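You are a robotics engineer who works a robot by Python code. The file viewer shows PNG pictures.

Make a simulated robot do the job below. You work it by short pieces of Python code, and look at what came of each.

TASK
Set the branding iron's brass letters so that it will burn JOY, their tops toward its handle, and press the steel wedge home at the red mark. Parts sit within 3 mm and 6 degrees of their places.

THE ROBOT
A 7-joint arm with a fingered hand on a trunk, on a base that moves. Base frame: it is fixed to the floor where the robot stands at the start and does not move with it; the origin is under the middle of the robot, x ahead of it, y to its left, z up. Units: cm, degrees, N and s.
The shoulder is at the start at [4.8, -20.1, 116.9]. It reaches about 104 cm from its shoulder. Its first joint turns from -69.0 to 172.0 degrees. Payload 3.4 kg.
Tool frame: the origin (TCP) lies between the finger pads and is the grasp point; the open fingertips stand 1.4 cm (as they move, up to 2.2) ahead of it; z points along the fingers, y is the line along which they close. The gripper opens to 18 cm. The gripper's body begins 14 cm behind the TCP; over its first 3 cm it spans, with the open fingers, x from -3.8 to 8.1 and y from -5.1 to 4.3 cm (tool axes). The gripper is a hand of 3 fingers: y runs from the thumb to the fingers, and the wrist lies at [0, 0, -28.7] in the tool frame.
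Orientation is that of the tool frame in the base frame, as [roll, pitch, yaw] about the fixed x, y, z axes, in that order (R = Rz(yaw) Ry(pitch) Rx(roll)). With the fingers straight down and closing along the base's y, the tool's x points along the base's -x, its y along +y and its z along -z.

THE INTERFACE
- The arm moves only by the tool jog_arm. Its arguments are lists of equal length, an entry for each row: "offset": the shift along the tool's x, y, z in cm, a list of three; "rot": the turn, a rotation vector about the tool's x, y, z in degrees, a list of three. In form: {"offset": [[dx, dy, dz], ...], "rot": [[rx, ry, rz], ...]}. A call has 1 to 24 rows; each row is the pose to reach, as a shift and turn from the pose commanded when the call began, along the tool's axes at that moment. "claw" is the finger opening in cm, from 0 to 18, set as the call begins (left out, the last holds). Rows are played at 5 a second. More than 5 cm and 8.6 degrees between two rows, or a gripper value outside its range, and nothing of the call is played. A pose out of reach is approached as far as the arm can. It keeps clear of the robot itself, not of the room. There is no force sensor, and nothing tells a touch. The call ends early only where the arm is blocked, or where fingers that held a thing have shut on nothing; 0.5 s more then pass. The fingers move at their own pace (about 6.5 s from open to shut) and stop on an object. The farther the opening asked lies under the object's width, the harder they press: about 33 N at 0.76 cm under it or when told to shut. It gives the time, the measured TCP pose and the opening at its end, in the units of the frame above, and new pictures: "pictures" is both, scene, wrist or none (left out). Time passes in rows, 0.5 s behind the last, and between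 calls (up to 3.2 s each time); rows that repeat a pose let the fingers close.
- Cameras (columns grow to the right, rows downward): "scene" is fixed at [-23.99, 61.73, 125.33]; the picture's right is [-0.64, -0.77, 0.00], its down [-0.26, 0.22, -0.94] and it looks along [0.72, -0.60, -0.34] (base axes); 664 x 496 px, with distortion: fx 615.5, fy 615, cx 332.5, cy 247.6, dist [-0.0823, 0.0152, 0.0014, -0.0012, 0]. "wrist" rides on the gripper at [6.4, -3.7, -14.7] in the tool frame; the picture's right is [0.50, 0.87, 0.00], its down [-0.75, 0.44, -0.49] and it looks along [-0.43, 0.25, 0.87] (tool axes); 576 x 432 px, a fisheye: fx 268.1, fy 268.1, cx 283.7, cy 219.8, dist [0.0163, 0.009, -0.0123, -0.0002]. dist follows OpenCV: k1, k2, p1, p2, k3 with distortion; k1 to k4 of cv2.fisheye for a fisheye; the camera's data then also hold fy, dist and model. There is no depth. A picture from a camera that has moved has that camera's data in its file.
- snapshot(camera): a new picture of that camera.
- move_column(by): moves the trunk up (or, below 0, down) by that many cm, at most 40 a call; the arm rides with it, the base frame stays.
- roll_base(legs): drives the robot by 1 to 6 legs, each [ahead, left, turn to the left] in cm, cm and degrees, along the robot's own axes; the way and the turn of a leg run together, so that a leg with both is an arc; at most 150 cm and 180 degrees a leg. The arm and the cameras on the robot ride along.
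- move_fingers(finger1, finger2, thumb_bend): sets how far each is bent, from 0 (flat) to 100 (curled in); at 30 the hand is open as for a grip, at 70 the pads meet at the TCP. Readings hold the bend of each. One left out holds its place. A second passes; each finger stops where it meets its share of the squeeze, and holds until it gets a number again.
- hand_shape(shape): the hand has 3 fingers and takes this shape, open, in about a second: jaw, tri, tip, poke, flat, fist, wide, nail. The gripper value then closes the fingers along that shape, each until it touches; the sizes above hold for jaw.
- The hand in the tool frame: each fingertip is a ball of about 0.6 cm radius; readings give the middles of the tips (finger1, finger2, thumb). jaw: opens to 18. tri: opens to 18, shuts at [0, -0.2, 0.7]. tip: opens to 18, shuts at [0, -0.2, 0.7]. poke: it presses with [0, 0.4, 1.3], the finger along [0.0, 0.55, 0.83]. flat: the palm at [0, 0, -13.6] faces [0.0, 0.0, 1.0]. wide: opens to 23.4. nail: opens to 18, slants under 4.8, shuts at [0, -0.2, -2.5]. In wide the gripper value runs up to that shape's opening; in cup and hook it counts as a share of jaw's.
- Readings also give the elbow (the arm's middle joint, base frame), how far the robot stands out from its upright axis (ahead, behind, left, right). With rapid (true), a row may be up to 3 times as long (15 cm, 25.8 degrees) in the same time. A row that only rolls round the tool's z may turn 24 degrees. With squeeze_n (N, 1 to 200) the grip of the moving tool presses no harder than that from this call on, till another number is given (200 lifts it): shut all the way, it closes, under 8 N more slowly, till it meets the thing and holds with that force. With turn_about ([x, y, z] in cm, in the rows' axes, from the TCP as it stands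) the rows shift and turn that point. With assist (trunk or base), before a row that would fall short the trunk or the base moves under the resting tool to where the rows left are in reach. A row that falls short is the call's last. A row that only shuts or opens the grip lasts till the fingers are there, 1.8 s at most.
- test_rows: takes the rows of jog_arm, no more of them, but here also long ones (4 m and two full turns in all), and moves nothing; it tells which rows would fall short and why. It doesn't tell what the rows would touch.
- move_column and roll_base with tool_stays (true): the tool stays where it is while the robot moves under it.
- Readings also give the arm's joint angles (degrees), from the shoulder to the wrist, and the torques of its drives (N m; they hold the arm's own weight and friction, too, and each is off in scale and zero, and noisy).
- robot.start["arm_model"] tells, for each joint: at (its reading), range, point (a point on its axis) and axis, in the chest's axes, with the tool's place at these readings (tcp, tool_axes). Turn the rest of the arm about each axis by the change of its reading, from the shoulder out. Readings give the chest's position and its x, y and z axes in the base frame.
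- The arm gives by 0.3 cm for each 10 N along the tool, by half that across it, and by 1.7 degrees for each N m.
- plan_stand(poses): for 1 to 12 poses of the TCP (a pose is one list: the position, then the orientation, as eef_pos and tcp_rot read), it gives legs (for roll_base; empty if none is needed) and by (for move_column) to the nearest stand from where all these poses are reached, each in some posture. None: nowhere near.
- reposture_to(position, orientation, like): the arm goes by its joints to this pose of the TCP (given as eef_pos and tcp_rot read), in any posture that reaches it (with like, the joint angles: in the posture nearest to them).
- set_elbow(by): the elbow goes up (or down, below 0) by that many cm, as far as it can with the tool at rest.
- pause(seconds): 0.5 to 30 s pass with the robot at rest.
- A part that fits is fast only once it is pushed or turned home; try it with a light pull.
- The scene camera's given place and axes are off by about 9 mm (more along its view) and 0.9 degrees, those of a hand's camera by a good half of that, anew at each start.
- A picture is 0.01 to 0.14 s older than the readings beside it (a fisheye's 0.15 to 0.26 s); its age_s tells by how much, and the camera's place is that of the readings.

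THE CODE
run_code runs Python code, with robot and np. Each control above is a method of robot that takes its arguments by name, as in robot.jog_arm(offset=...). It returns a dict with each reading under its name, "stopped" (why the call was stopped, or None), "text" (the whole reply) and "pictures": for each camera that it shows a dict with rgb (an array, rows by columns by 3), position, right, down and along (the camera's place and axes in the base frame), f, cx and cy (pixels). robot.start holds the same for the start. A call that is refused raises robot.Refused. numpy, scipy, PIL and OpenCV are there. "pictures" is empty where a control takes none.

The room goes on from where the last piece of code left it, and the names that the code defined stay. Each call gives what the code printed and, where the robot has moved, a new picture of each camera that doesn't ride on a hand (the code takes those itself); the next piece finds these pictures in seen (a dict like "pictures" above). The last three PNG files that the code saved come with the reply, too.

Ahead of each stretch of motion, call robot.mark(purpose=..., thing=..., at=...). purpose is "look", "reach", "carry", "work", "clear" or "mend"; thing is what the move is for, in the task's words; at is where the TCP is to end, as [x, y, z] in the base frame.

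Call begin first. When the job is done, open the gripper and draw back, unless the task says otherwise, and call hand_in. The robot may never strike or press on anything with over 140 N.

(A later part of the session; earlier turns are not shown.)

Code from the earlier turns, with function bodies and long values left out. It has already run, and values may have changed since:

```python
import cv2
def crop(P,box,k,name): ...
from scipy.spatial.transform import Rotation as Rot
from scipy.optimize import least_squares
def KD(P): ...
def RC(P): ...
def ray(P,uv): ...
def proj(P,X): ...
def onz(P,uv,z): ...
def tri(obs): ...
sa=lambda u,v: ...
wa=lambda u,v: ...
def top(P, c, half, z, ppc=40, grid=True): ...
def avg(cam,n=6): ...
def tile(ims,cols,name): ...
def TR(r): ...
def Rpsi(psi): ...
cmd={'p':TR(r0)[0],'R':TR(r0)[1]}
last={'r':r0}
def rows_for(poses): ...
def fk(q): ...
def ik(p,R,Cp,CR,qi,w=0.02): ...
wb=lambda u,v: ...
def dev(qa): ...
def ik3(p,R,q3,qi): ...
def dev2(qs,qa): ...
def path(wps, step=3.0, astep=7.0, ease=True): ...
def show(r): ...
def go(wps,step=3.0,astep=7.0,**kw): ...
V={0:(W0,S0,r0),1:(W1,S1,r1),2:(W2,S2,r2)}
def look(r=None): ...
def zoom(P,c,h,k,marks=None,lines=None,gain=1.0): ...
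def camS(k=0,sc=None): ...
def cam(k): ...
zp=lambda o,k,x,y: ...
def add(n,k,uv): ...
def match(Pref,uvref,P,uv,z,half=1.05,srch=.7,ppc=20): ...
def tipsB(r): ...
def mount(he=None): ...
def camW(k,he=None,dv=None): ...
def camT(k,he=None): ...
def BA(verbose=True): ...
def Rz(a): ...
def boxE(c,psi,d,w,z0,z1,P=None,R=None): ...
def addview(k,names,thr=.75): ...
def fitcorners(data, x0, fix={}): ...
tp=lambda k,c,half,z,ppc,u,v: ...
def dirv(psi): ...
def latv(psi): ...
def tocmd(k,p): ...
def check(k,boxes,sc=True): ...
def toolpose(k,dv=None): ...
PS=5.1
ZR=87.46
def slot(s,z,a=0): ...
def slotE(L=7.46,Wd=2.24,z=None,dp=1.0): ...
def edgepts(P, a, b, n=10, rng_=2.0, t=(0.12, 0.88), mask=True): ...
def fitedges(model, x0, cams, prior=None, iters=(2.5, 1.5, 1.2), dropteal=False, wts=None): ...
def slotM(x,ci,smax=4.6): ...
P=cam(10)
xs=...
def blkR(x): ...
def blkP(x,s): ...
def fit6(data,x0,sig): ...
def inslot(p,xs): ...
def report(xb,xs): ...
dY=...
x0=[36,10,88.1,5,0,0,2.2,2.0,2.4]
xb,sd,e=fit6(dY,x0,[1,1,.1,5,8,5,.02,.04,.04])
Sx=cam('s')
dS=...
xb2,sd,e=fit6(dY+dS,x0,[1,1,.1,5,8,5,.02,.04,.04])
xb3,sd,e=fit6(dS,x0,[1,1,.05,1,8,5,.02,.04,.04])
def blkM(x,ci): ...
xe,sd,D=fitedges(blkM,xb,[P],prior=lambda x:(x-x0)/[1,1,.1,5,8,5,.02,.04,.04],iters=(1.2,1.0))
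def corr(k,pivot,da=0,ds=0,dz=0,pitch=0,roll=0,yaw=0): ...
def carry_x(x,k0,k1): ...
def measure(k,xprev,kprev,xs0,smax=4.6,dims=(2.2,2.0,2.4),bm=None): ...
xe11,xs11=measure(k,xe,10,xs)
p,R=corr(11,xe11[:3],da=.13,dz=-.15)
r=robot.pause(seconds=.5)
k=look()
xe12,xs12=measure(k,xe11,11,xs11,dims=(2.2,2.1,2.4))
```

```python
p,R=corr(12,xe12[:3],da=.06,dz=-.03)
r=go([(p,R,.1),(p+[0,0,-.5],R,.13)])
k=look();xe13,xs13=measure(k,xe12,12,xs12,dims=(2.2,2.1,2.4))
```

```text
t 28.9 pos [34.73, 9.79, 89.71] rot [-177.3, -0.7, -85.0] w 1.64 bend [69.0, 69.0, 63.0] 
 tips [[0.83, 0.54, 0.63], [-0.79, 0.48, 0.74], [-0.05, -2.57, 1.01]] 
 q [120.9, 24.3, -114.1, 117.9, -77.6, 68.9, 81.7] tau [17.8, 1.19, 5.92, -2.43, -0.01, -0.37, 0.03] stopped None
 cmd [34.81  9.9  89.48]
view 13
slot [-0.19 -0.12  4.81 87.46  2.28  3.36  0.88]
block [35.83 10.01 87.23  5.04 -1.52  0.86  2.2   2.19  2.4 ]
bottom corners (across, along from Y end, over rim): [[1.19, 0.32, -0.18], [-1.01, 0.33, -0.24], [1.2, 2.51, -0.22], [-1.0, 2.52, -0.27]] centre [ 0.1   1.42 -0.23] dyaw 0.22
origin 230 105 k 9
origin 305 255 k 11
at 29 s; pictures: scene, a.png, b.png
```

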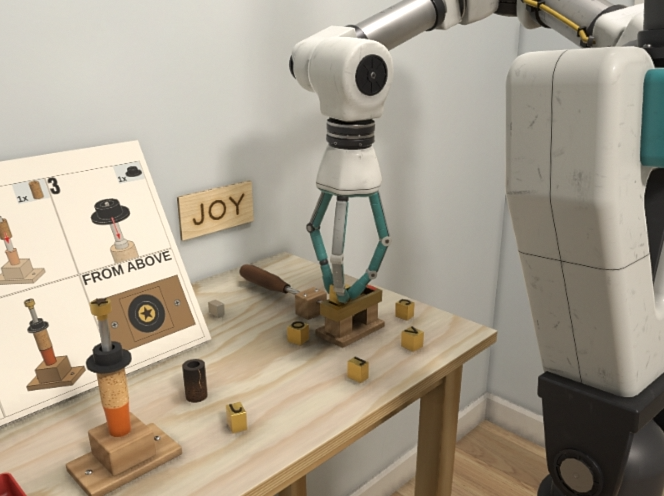

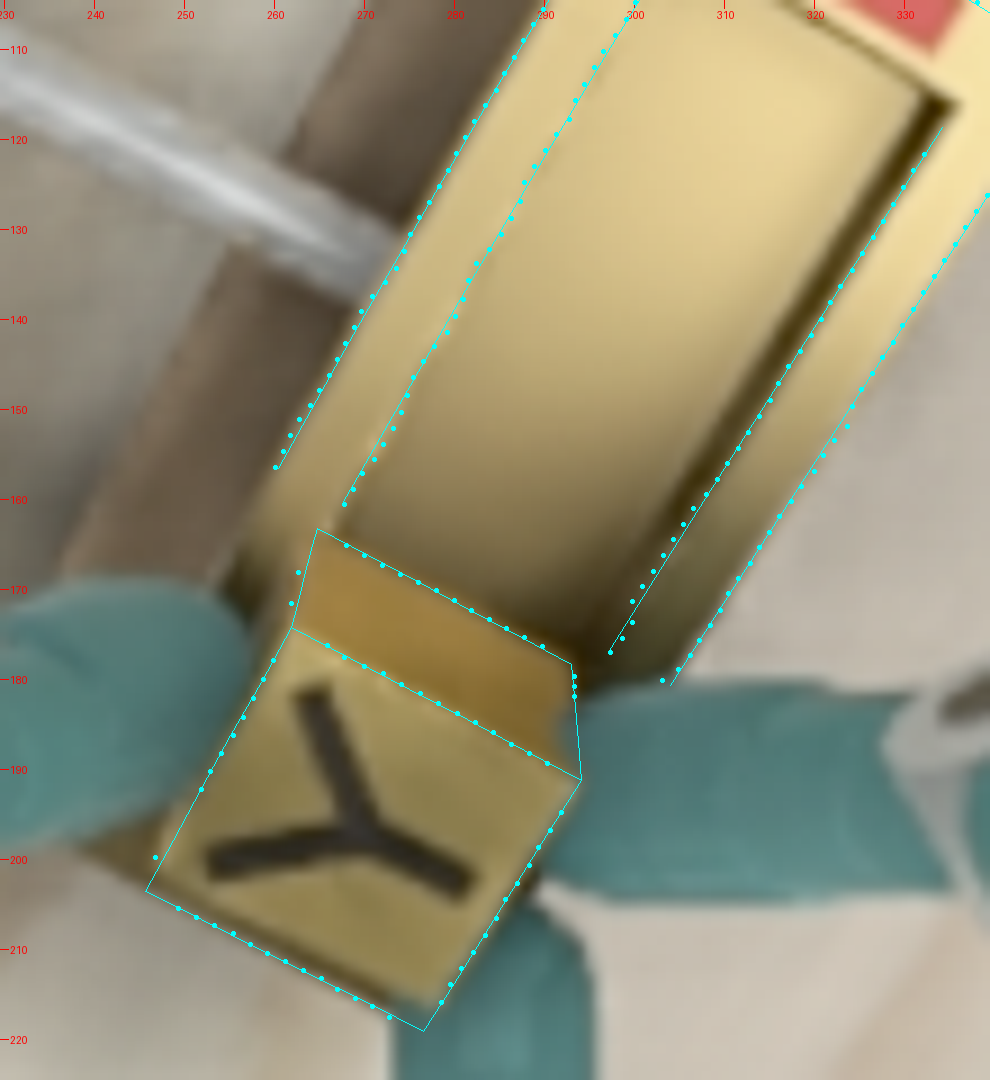

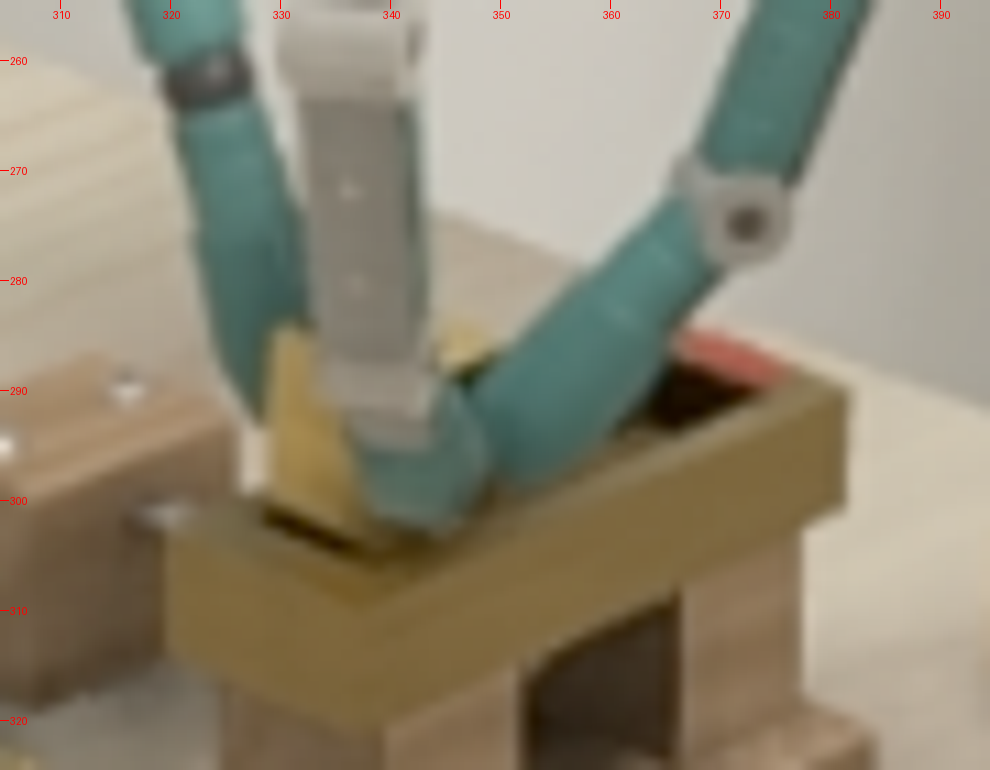

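```python
p,R=corr(13,xe13[:3],da=-.15,dz=.2)
r=go([(p,R,.09),(p+[0,0,-.3],R,.1)])
k=look();xe14,xs14=measure(k,xe13,13,xs13,dims=(2.2,2.05,2.4))
```

```text
t 30.4 pos [34.64, 9.89, 89.38] rot [-177.5, -0.7, -84.9] w 1.62 bend [69.0, 69.0, 63.0] 
 tips [[0.84, 0.41, 0.72], [-0.78, 0.42, 0.74], [-0.05, -2.57, 1.01]] 
 q [120.7, 24.0, -114.2, 118.1, -77.9, 68.7, 82.1] tau [19.74, 1.6, 7.63, -2.93, 0.55, -0.23, 0.01] stopped None
 cmd [34.66  9.89 89.38]
view 14
slot [-0.14 -0.15  4.77 87.46  2.27  3.35  0.88]
block [35.68 10.15 86.89  4.97 -0.6   0.48  2.21  2.24  2.4 ]
bottom corners (across, along from Y end, over rim): [[1.0, 0.19, -0.55], [-1.21, 0.2, -0.57], [1.01, 2.43, -0.57], [-1.2, 2.44, -0.59]] centre [-0.1   1.31 -0.57] dyaw 0.19
origin 230 105 k 9
origin 305 255 k 11
at 30 s; pictures: scene, a.png, b.png
```

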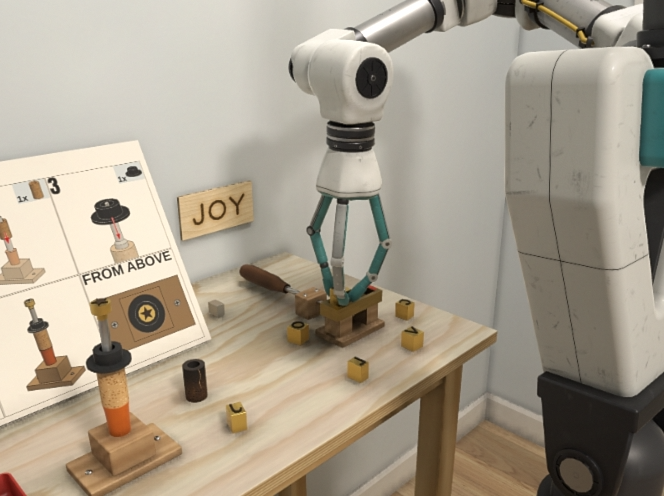

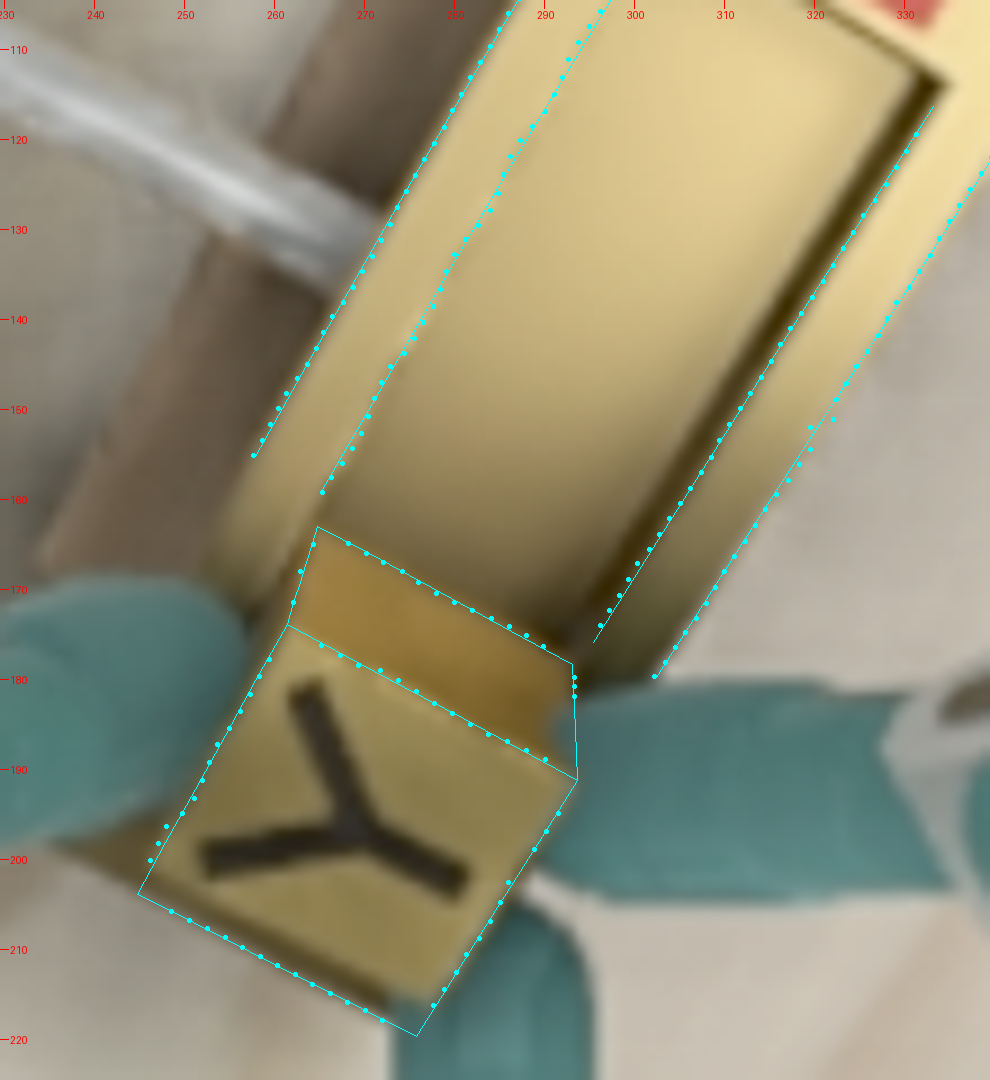

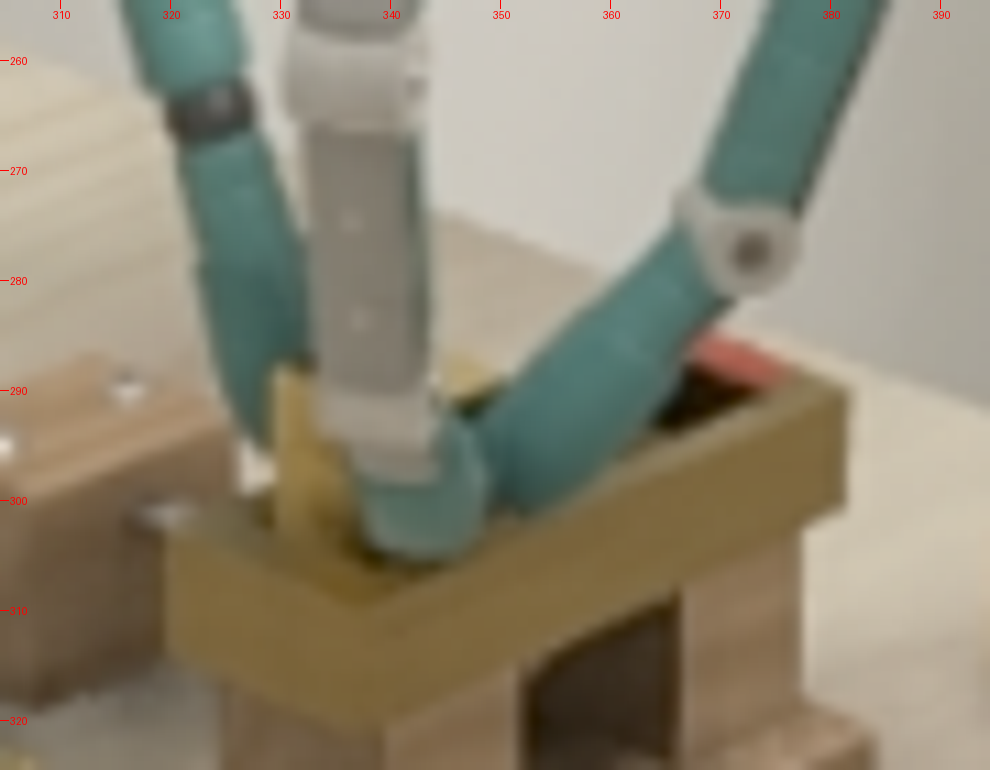

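```python
p,R=corr(14,xe14[:3],da=.03,ds=-.48,dz=-.25)
r=go([(p,R,.15),(p+[0,0,-.2],R,.1)])
k=look()
def blkM2(x,ci):
    p=lambda *s:blkP(x,s)
    return [(p(1,1,1),p(1,-1,1)),(p(1,-1,1),p(-1,-1,1)),(p(-1,-1,1),p(-1,1,1)),(p(1,-1,0),p(-1,-1,0),(.25,.88)),(p(1,-1,0),p(1,-1,1),(.5,.8))]
xe14[7]=2.0;xe14[1]-=.12
xe15,xs15=measure(k,xe14,14,xs14,bm=blkM2)
```

```text
t 31.9 pos [34.57, 10.32, 89.04] rot [-177.5, -0.7, -85.0] w 1.61 bend [69.0, 69.0, 63.0] 
 tips [[0.84, 0.41, 0.72], [-0.78, 0.42, 0.74], [-0.05, -2.57, 1.01]] 
 q [120.2, 23.3, -114.2, 117.8, -78.2, 68.4, 82.7] tau [18.77, 1.37, 6.96, -2.57, 0.4, -0.42, -0.01] stopped None
 cmd [34.64 10.37 88.93]
view 15
slot [-0.15 -0.16  4.9  87.46  2.29  3.37  0.88]
block [35.66 10.4  86.6   5.48 -0.29  0.56  2.21  2.    2.4 ]
bottom corners (across, along from Y end, over rim): [[1.02, 0.05, -0.85], [-1.19, 0.07, -0.86], [1.04, 2.05, -0.87], [-1.17, 2.07, -0.88]] centre [-0.08  1.06 -0.86] dyaw 0.58
origin 230 105 k 9
origin 305 255 k 11
at 32 s; pictures: scene, a.png, b.png
```

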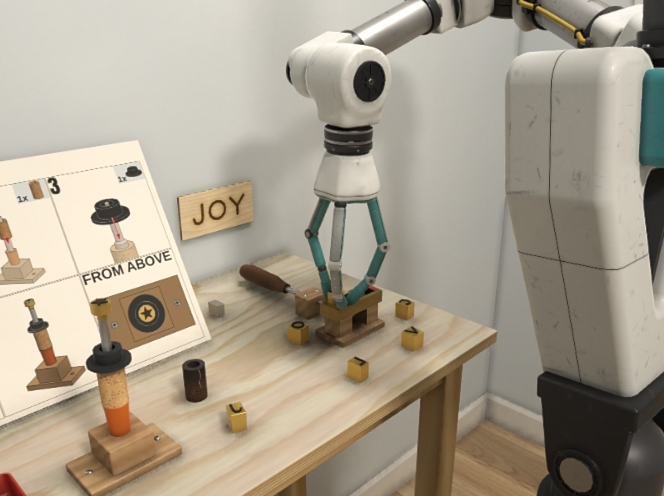

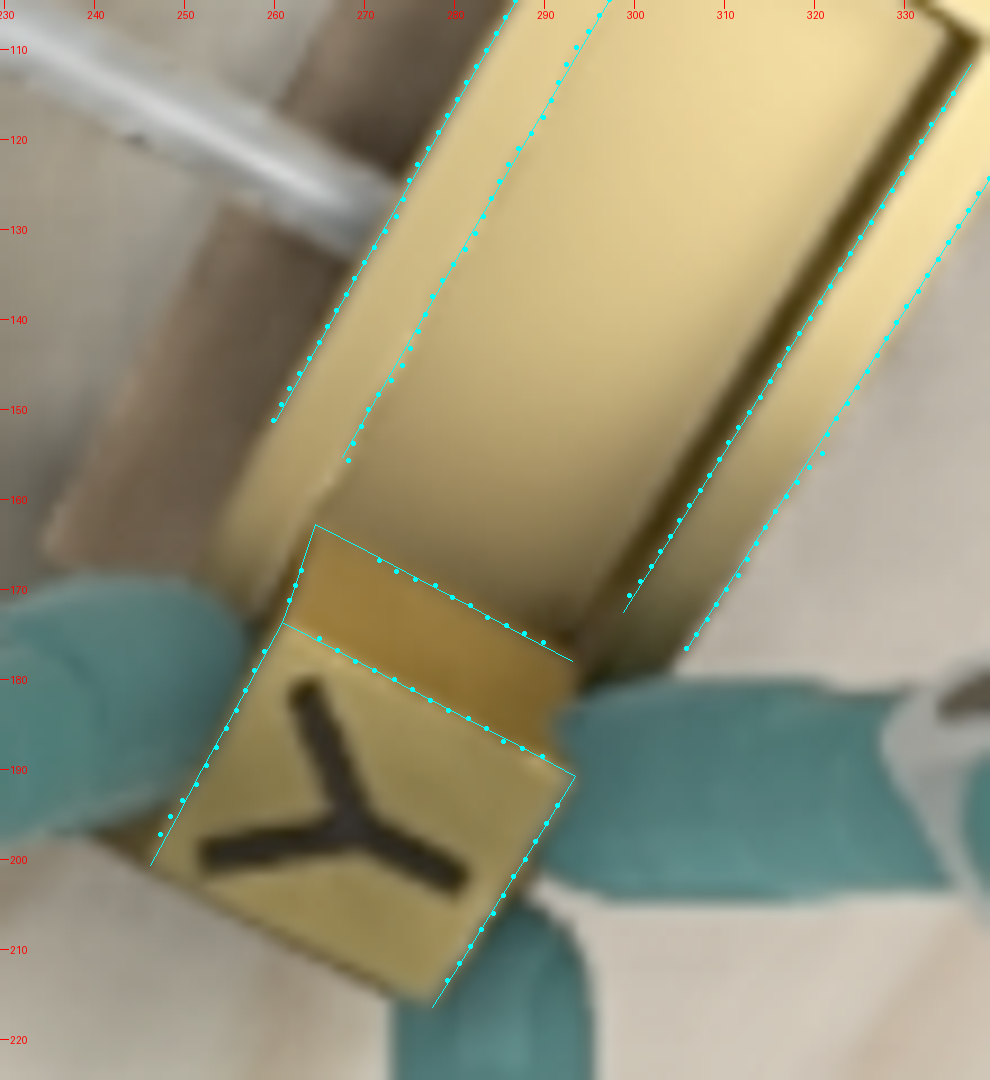

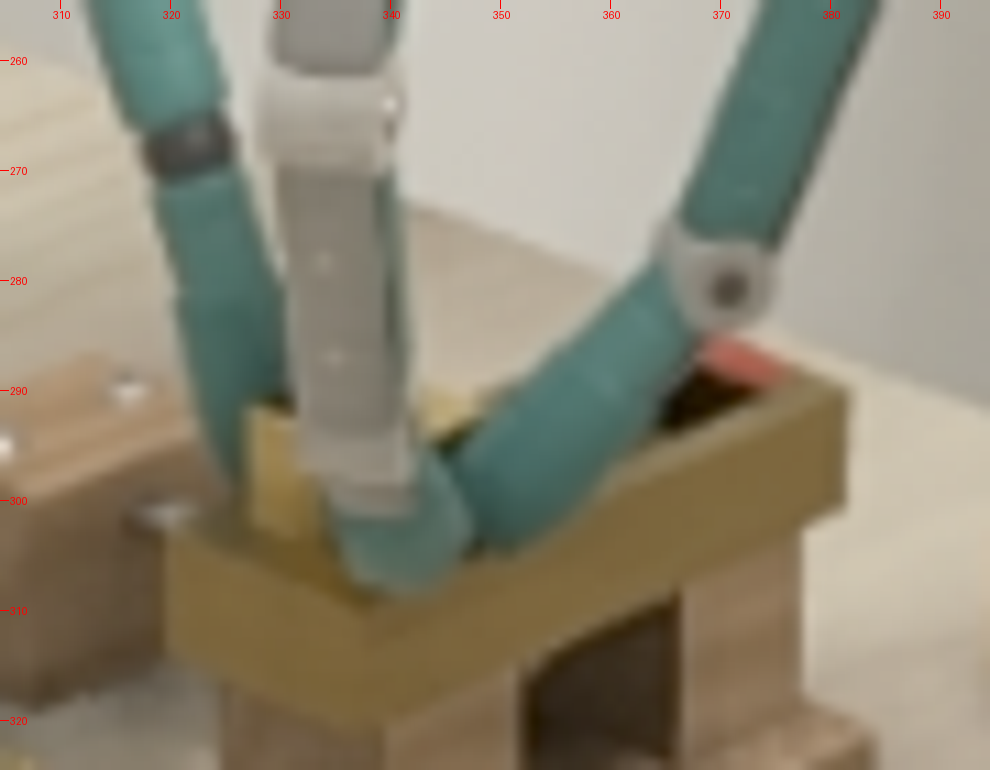

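```python
robot.mark(purpose='clear',thing='brass letter Y',at=(cmd['p']+[0,0,2.6]).tolist())
r=robot.move_fingers(finger1=58,finger2=66.5,thumb_bend=59);show(r)
p0=cmd['p'].copy()
r=go([(p0+[0,0,1.0],cmd['R'],.5),(p0+[0,0,2.6],Rpsi(PS),.8)])
k=look();zoom(cam(k),(285,150),(60,70),8,gain=1.3).save('c.png')
cO=np.array([38.9,15.2,84.35]);gO=cO+1.0*dirv(20.5)
robot.mark(purpose='reach',thing='brass letter O',at=gO.tolist())
r=go([(gO+[0,0,7.2],Rpsi(-37),1.5),(gO+[0,0,5.6],Rpsi(-39.5),.8)],squeeze_n=14)
r=robot.move_fingers(thumb_bend=66.5);last['r']=r;show(r)
k=look();check(k,[(cO,20.5,2.2,2.2,81.8,84.2)])
```

```text
t 33.2 pos [34.56, 10.33, 89.07] rot [-177.5, -0.6, -84.9] w 4.11 bend [60.0, 66.0, 59.0] 
 tips [[2.63, 1.5, 0.73], [-1.29, 0.71, 0.67], [0.08, -3.47, 0.94]] 
 q [120.2, 23.4, -114.2, 117.7, -78.2, 68.4, 82.5] tau [18.99, 1.47, 6.7, -2.6, 0.25, -0.19, 0.0] stopped None
t 34.6 pos [34.66, 10.32, 91.51] rot [179.9, 0.0, -84.9] w 4.3 bend [57.0, 66.0, 59.0] 
 tips [[3.09, 1.82, 0.76], [-1.24, 0.79, 0.68], [-0.02, -3.14, 0.68]] 
 q [121.3, 24.9, -112.9, 115.9, -72.9, 70.6, 78.1] tau [19.56, 1.36, 7.89, -3.16, 0.68, -0.13, 0.01] stopped None
 cmd [34.64 10.37 91.53]
view 16
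origin 225 80 k 8
t 36.9 pos [39.73, 15.54, 89.94] rot [179.8, -0.3, -129.3] w 4.3 bend [57.0, 66.0, 59.0] 
 tips [[3.09, 1.82, 0.76], [-1.25, 0.71, 0.68], [-0.02, -3.14, 0.68]] 
 q [121.0, 15.3, -117.3, 102.7, -68.4, 66.9, 116.2] tau [21.31, 2.12, 8.08, -3.75, 0.62, -0.24, 0.03] stopped None
 cmd [39.84 15.55 89.95]
t 37.8 pos [39.74, 15.58, 89.94] rot [179.8, -0.3, -129.3] w 3.0 bend [57.0, 66.0, 66.0] 
 tips [[3.09, 1.82, 0.76], [-1.25, 0.71, 0.68], [0.02, -1.53, 0.72]] 
 q [121.0, 15.3, -117.2, 102.6, -68.4, 66.9, 116.1] tau [21.89, 1.96, 8.03, -3.47, 0.59, -0.22, 0.04] stopped None
view 17
tool [39.79 15.57 89.96] [ 179.79   -0.27 -129.32]
origin 210 140 k 8
origin 250 263 k 11
at 38 s; pictures: scene, c.png, a.png, b.png
```

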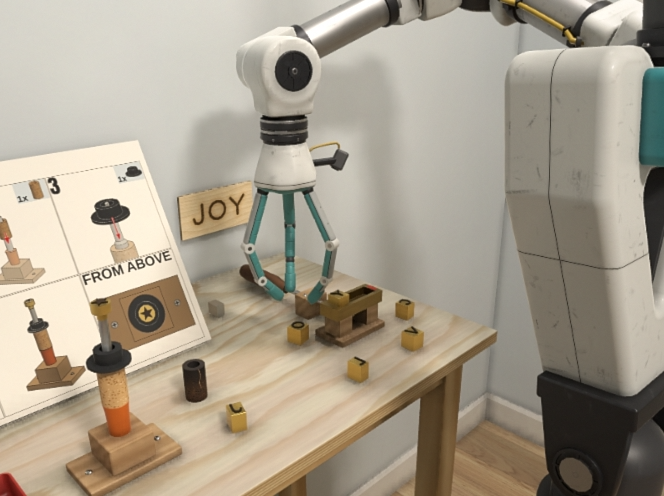

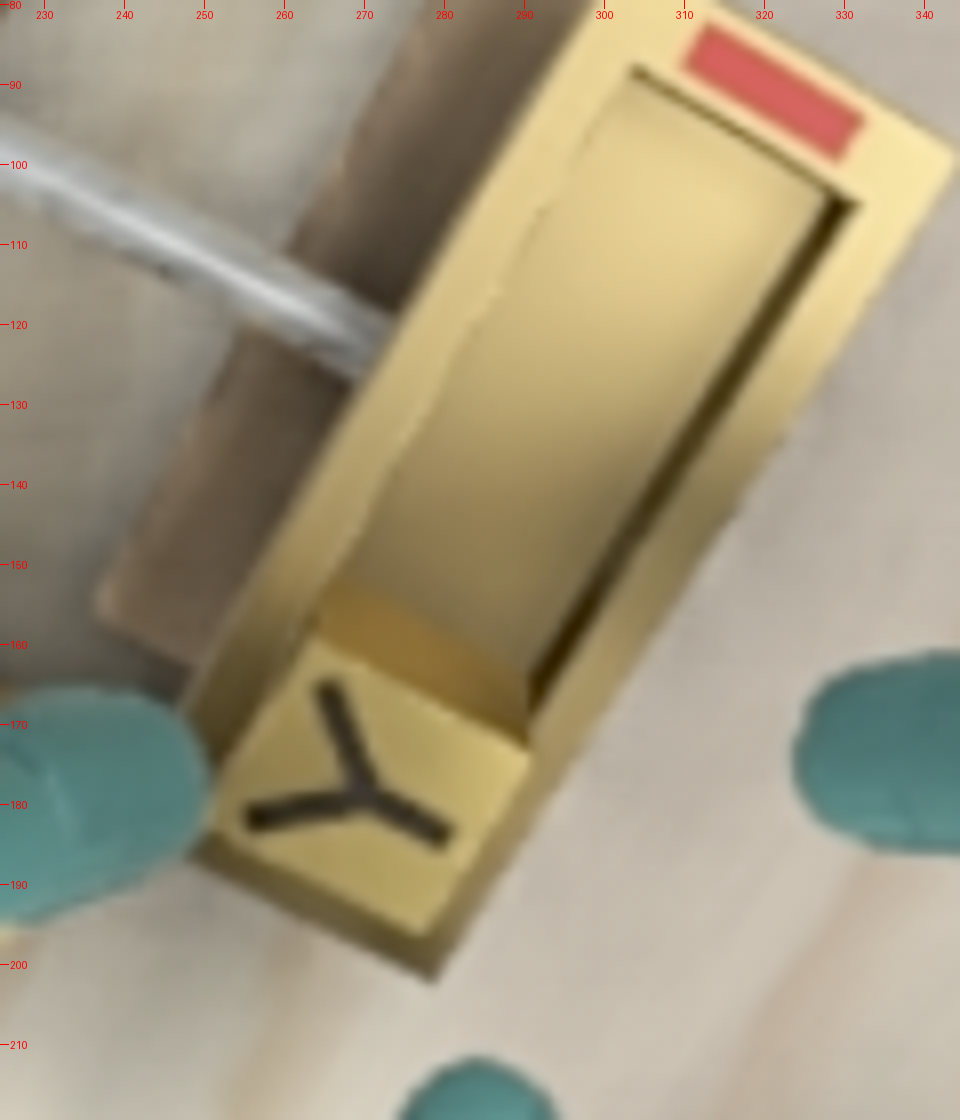

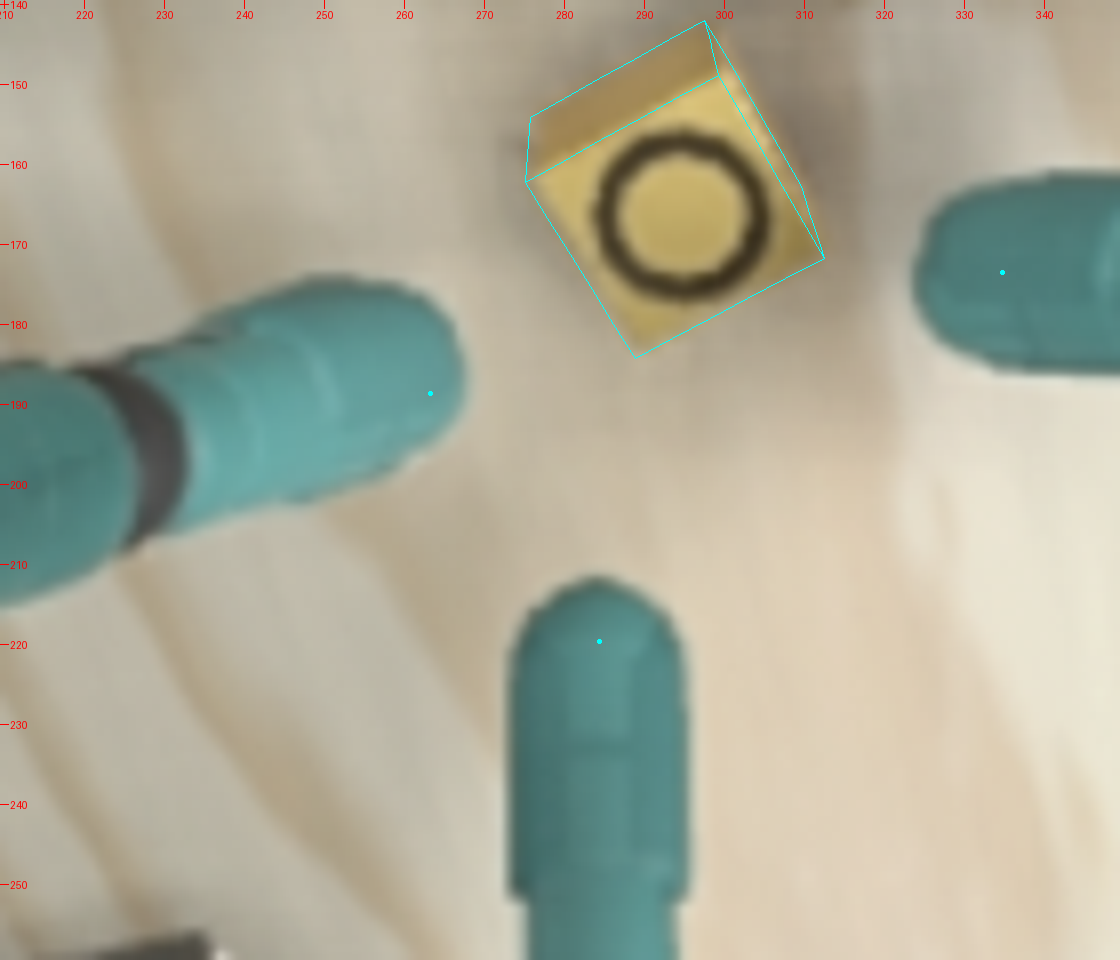

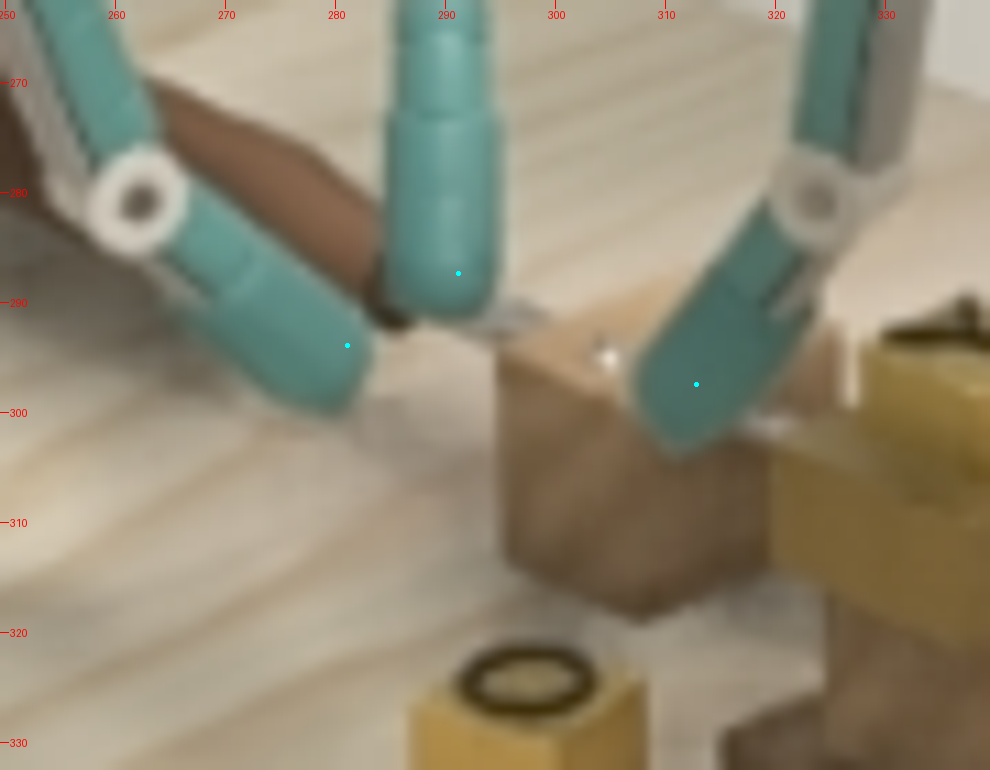

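```python
def topM(x,ci):
    p=lambda *s:blkP(x,s)
    return [(p(1,1,1),p(1,-1,1)),(p(1,-1,1),p(-1,-1,1)),(p(-1,1,1),p(1,1,1)),(p(1,-1,0),p(-1,-1,0)),(p(-1,-1,0),p(-1,1,0))]
x0=np.array([38.85,15.2,81.8,20.5,0,0,2.2,2.2,2.4])
xo,sd,D=fitedges(topM,x0,[cam(17)],prior=lambda x:(x-x0)/[1,1,.01,5,.01,.01,.1,.1,.01],iters=(1.5,1.2));print(xo,sd)
gO=tocmd(17,np.r_[xo[:2],84.35]+1.02*dirv(xo[3]));gO[2]=84.35;print(gO)
r=go([(gO+[0,0,2.4],Rpsi(xo[3]-60),1.1),(gO+[0,0,.3],Rpsi(xo[3]-60),.55),(gO,Rpsi(xo[3]-60),.2)])
k=look()
def shift(k0,k1,c,z=84.3,h=.8):
    A=np.array(top(cam(k0),c,h,z,40,False)).astype(np.float32);B=np.array(top(cam(k1),c,h+.7,z,40,False)).astype(np.float32)
    m=cv2.matchTemplate(B,A,cv2.TM_CCOEFF_NORMED);ij=np.array(np.unravel_index(m.argmax(),m.shape));sh=(28-ij)/40;print('shift',sh,m.max());return np.abs(sh).max()<.25 and m.max()>.7
if shift(17,k,xo[:2]):
    r=robot.move_fingers(finger1=64,finger2=69.5,thumb_bend=69.5);last['r']=r;show(r)
    k=look()
check(k,[(xo[:2],xo[3],2.2,2.2,81.8,84.2)])
```

```text
[38.87 15.18 81.8  19.85 -0.    0.    2.07  2.2   2.4 ] [0.01 0.01 0.01 0.57 0.01 0.01 0.02 0.01 0.01]
[39.88 15.5  84.35]
t 40.0 pos [39.8, 15.61, 84.31] rot [179.7, -0.1, -129.9] w 3.0 bend [57.0, 66.0, 66.0] 
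 tips [[3.09, 1.82, 0.76], [-1.25, 0.71, 0.68], [0.02, -1.53, 0.72]] 
 q [116.3, 13.6, -120.3, 102.0, -73.1, 62.6, 118.5] tau [21.85, 2.5, 7.84, -3.03, 0.5, -0.25, 0.0] stopped None
 cmd [39.88 15.5  84.35]
view 18
shift [0. 0.] 0.9846387
t 41.3 pos [39.81, 15.6, 84.35] rot [179.7, -0.1, -129.9] w 1.63 bend [61.0, 69.0, 69.0] 
 tips [[2.33, 1.28, 0.92], [-0.65, 0.41, 0.68], [0.02, -0.78, 0.7]] 
 q [116.3, 13.7, -120.3, 102.0, -73.1, 62.6, 118.4] tau [21.8, 1.92, 7.65, -2.98, 0.36, -0.37, 0.07] stopped None
view 19
tool [39.83 15.59 84.38] [ 179.7    -0.16 -129.89]
origin 210 140 k 8
origin 250 299 k 11
at 41 s; pictures: scene, a.png, b.png
```

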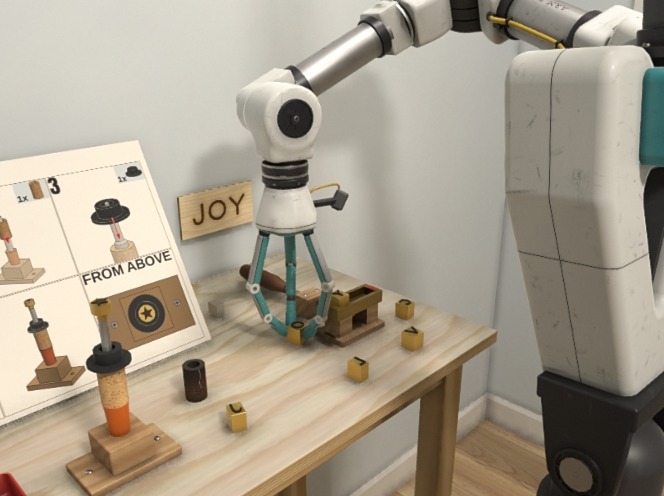

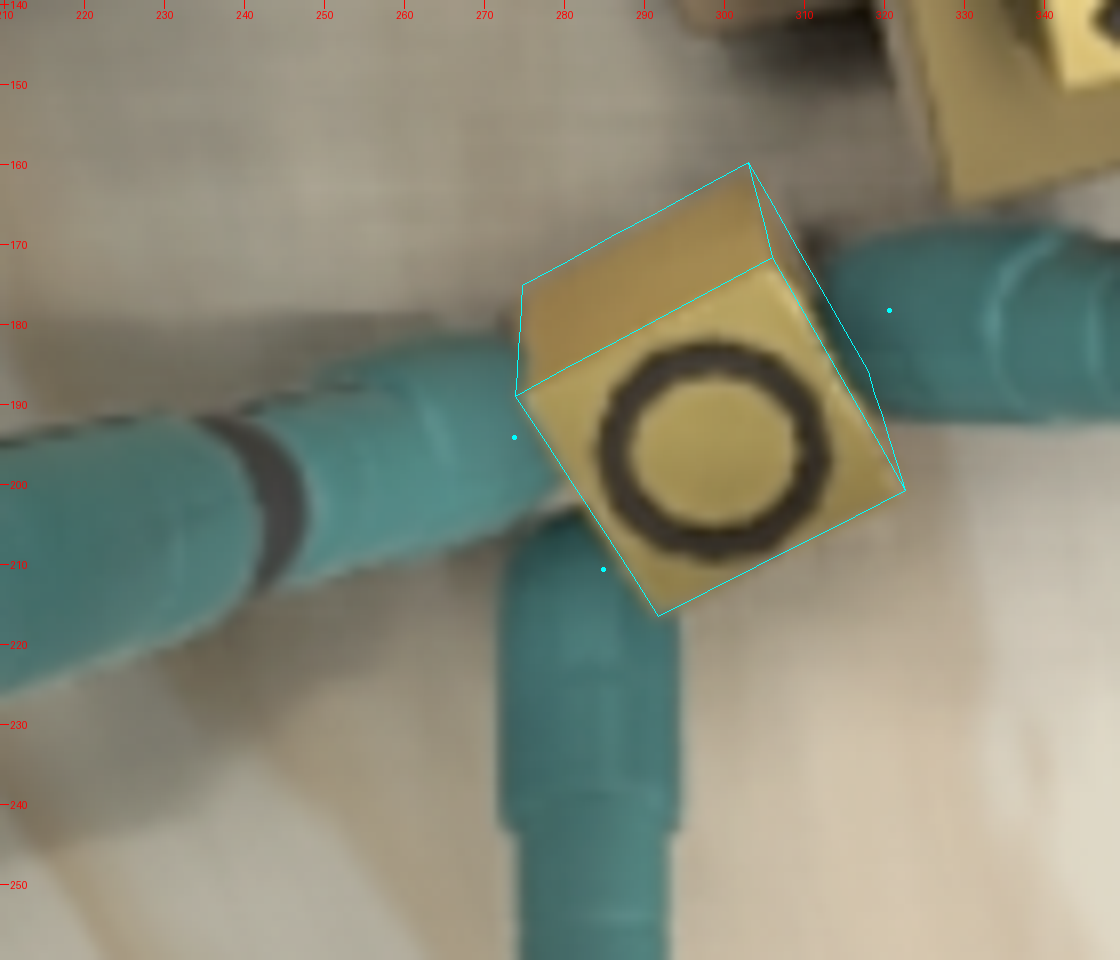

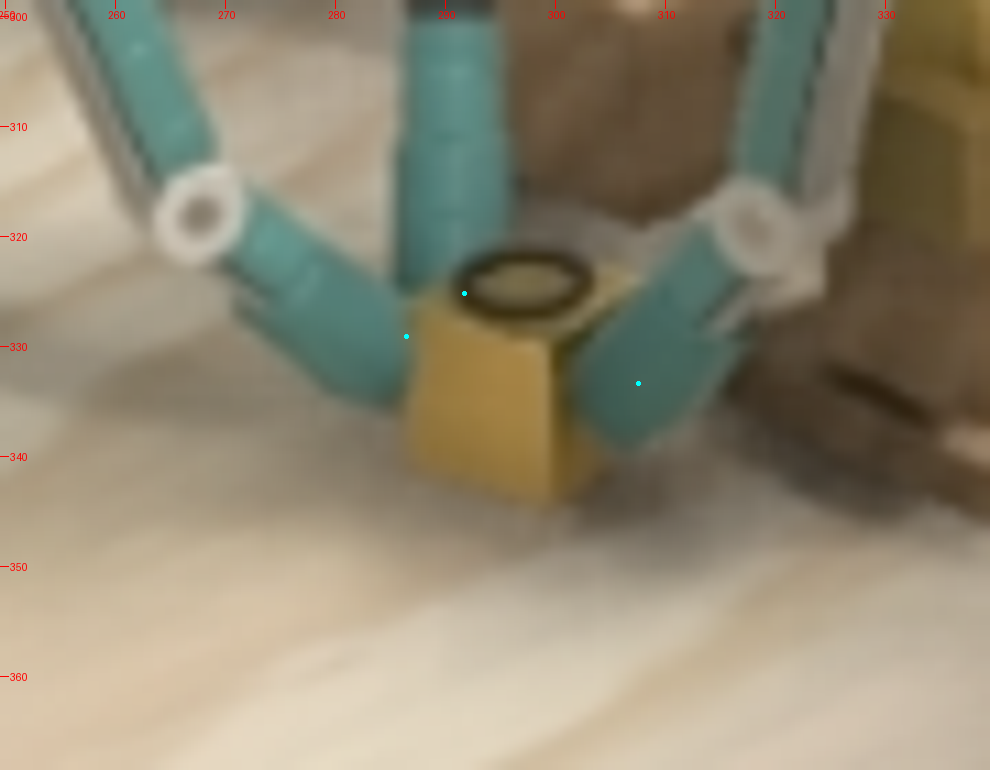

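```python
def slot2(s,z,a=0): return slot(s-.15,z,a-.13)
tO=slot2(3.55,89.0)+1.05*dirv(PS)
robot.mark(purpose='carry',thing='brass letter O',at=tO.tolist())
R0=cmd['R'].copy()
r=go([(gO+[0,0,.8],R0,.4),(gO+[0,.1,2.4],R0,.8)])
def same(k0,box=(275,170,325,215)):
    A=V[k0][0]['rgb'][box[1]+8:box[3]-4,box[0]+6:box[2]-8].astype(np.float32);B=robot.snapshot(camera='wrist')['pictures']['wrist']['rgb'][box[1]-2:box[3]+6,box[0]-4:box[2]+2].astype(np.float32)
    m=cv2.matchTemplate(B,A,cv2.TM_CCOEFF_NORMED);ij=np.array(np.unravel_index(m.argmax(),m.shape))-10;print('slip px',ij,m.max());return np.abs(ij).max()<=3 and m.max()>.6
if same(19):
    r=go([(gO+[0,0,7.0],R0,1.6),(gO+[-.6,-1.5,8.3],Rpsi(-43),1.2),(tO+[.2,.8,3.7],Rpsi(-55),1.6),(tO+[0,0,3.2],Rpsi(-55),.6),(tO+[0,0,1.7],Rpsi(-55),.5),(tO+[0,0,1.6],Rpsi(-55),.1)])
    r=robot.pause(seconds=.5);last['r']=r
k=look()
zoom(cam(k),(290,175),(60,60),9,gain=1.4).save('a.png');zoom(camS(k),(350,290),(45,35),11,gain=1.4).save('b.png')
```

```text
t 42.7 pos [39.82, 15.61, 86.74] rot [179.7, -0.1, -129.9] w 1.64 bend [61.0, 69.0, 68.0] 
 tips [[2.33, 1.28, 0.92], [-0.65, 0.41, 0.68], [0.06, -0.79, 0.62]] 
 q [118.1, 14.5, -118.8, 102.5, -71.4, 64.5, 117.9] tau [23.01, 2.81, 8.6, -3.31, 0.72, -0.13, 0.0] stopped None
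 cmd [39.88 15.6  86.75]
slip px [0 2] 0.9457201
t 46.1 pos [36.98, 8.06, 90.55] rot [179.7, 0.1, -145.0] w 1.64 bend [61.0, 69.0, 68.0] 
 tips [[2.33, 1.28, 0.92], [-0.65, 0.41, 0.68], [0.06, -0.79, 0.62]] 
 q [125.6, 26.3, -121.0, 114.5, -70.4, 65.2, 131.3] tau [20.51, 0.88, 7.79, -3.02, 0.56, -0.29, 0.08] stopped None
 cmd [37.    8.02 90.6 ]
view 20
origin 230 115 k 9
origin 305 255 k 11
at 47 s; pictures: scene, a.png, b.png
```

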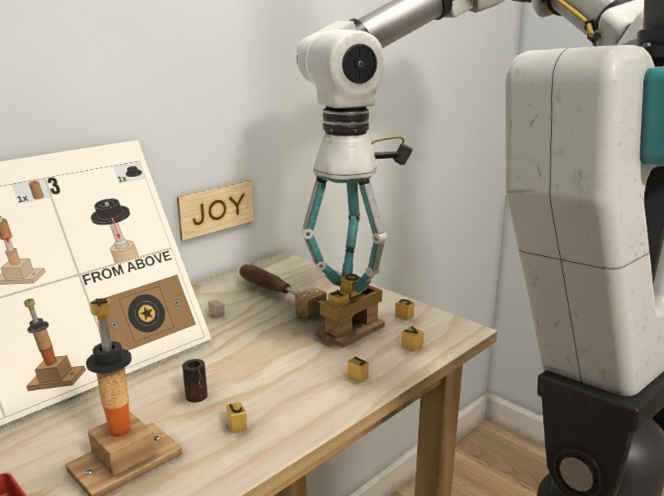

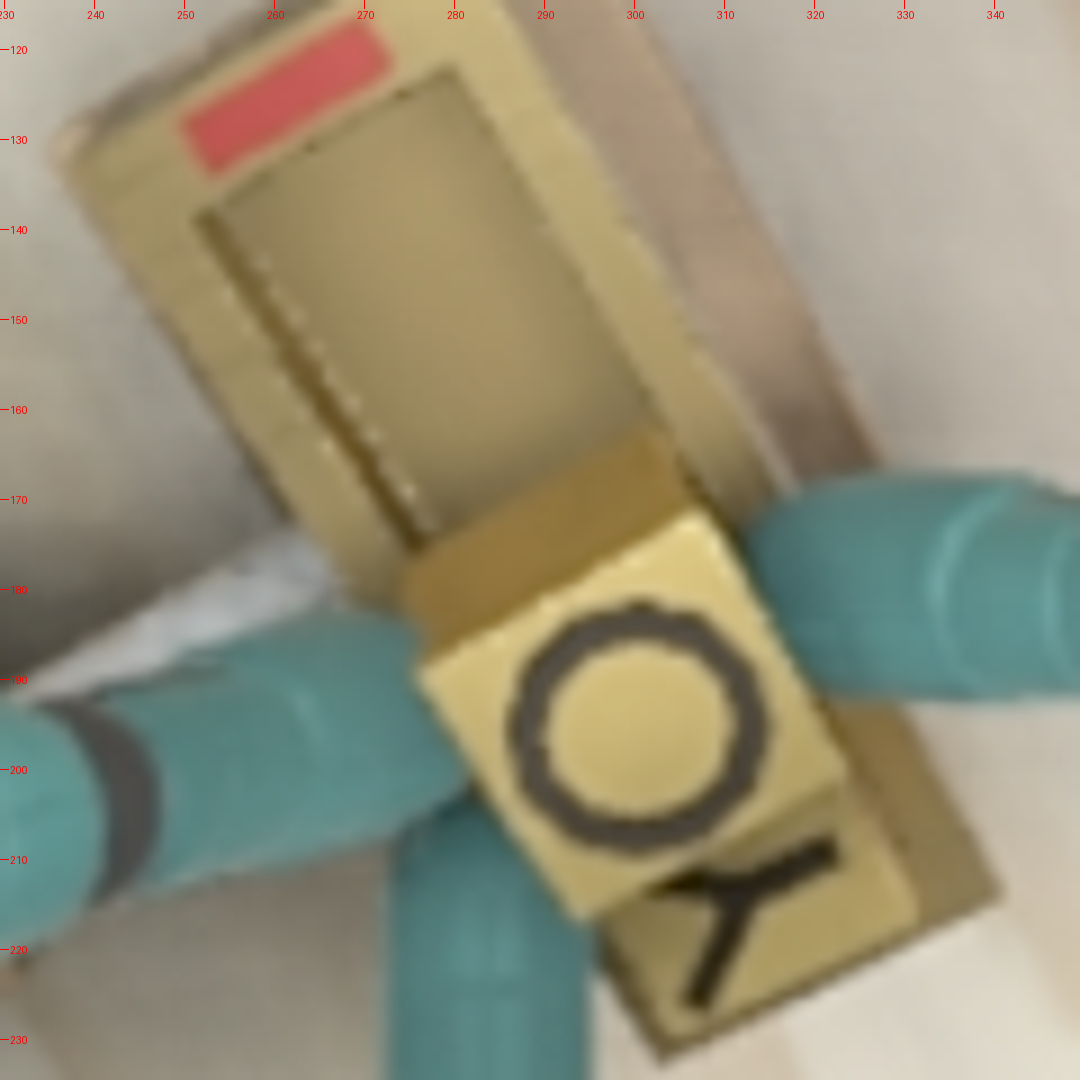

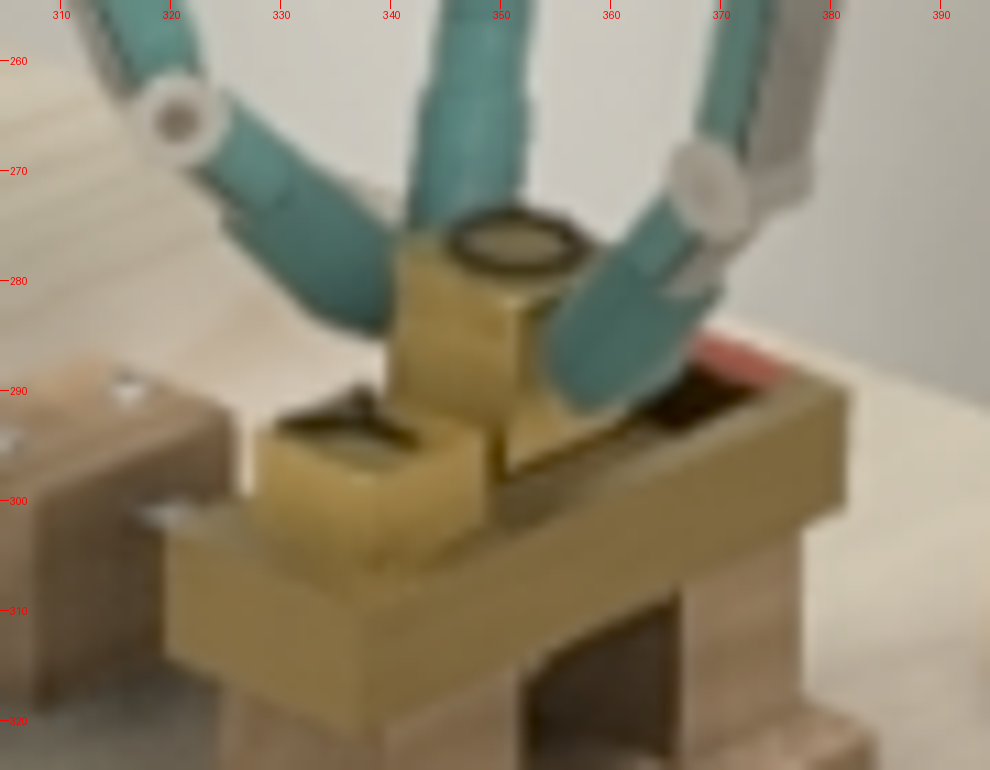

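```python
P=cam(20)
dO=[(P,s,zp((230,115),9,*xy)) for s,xy in [((1,1,1),(578,928)),((1,-1,1),(412,672)),((-1,-1,1),(698,506)),((-1,1,1),(852,778)),((1,-1,0),(400,565)),((-1,-1,0),(654,420))]]
x0=[35.9,8,88.0,5,0,0,2.2,2.2,2.4]
xb,sd,e=fit6(dO,x0,[1,1,.06,5,8,5,.03,.04,.04]);print(xb,sd,e)
def blkM3(x,ci):
    p=lambda *s:blkP(x,s)
    return [(p(1,1,1),p(1,-1,1)),(p(1,-1,1),p(-1,-1,1)),(p(-1,-1,1),p(-1,1,1)),(p(1,-1,0),p(-1,-1,0)),(p(1,-1,0),p(1,-1,1),(.12,.3)),(p(-1,-1,0),p(-1,-1,1),(.2,.8)),(p(-1,1,1),p(1,1,1),(.08,.25))]
xe20,xs20=measure(20,xb,20,xs15,smax=2.7,dims=(2.2,2.2,2.4),bm=blkM3);report(xb,xs20)
top(P,(36,7.5),(2.5,5.5),ZR,100).save('c.png')
```

```text
[36.1   8.04 88.02  4.84 -4.62  1.5   2.2   2.25  2.41] [0.02 0.03 0.06 0.42 0.53 0.61 0.02 0.02 0.04] 1.1295373543263931
slot [ 0.01 -0.03  5.14 87.46  2.3   3.38  0.88]
block [36.11  8.02 88.02  4.44 -5.17  1.18  2.2   2.19  2.4 ]
bottom corners (across, along from Y end, over rim): [[1.14, 2.27, 0.68], [-1.06, 2.24, 0.48], [1.11, 4.45, 0.63], [-1.09, 4.42, 0.44]] centre [0.02 3.35 0.56] dyaw -0.69
origin 230 105 k 9
origin 305 255 k 11
bottom corners (across, along from Y end, over rim): [[1.12, 2.21, 0.67], [-1.08, 2.2, 0.5], [1.1, 4.46, 0.61], [-1.09, 4.44, 0.44]] centre [0.01 3.33 0.55] dyaw -0.29
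at 47 s; pictures: a.png, b.png, c.png
```

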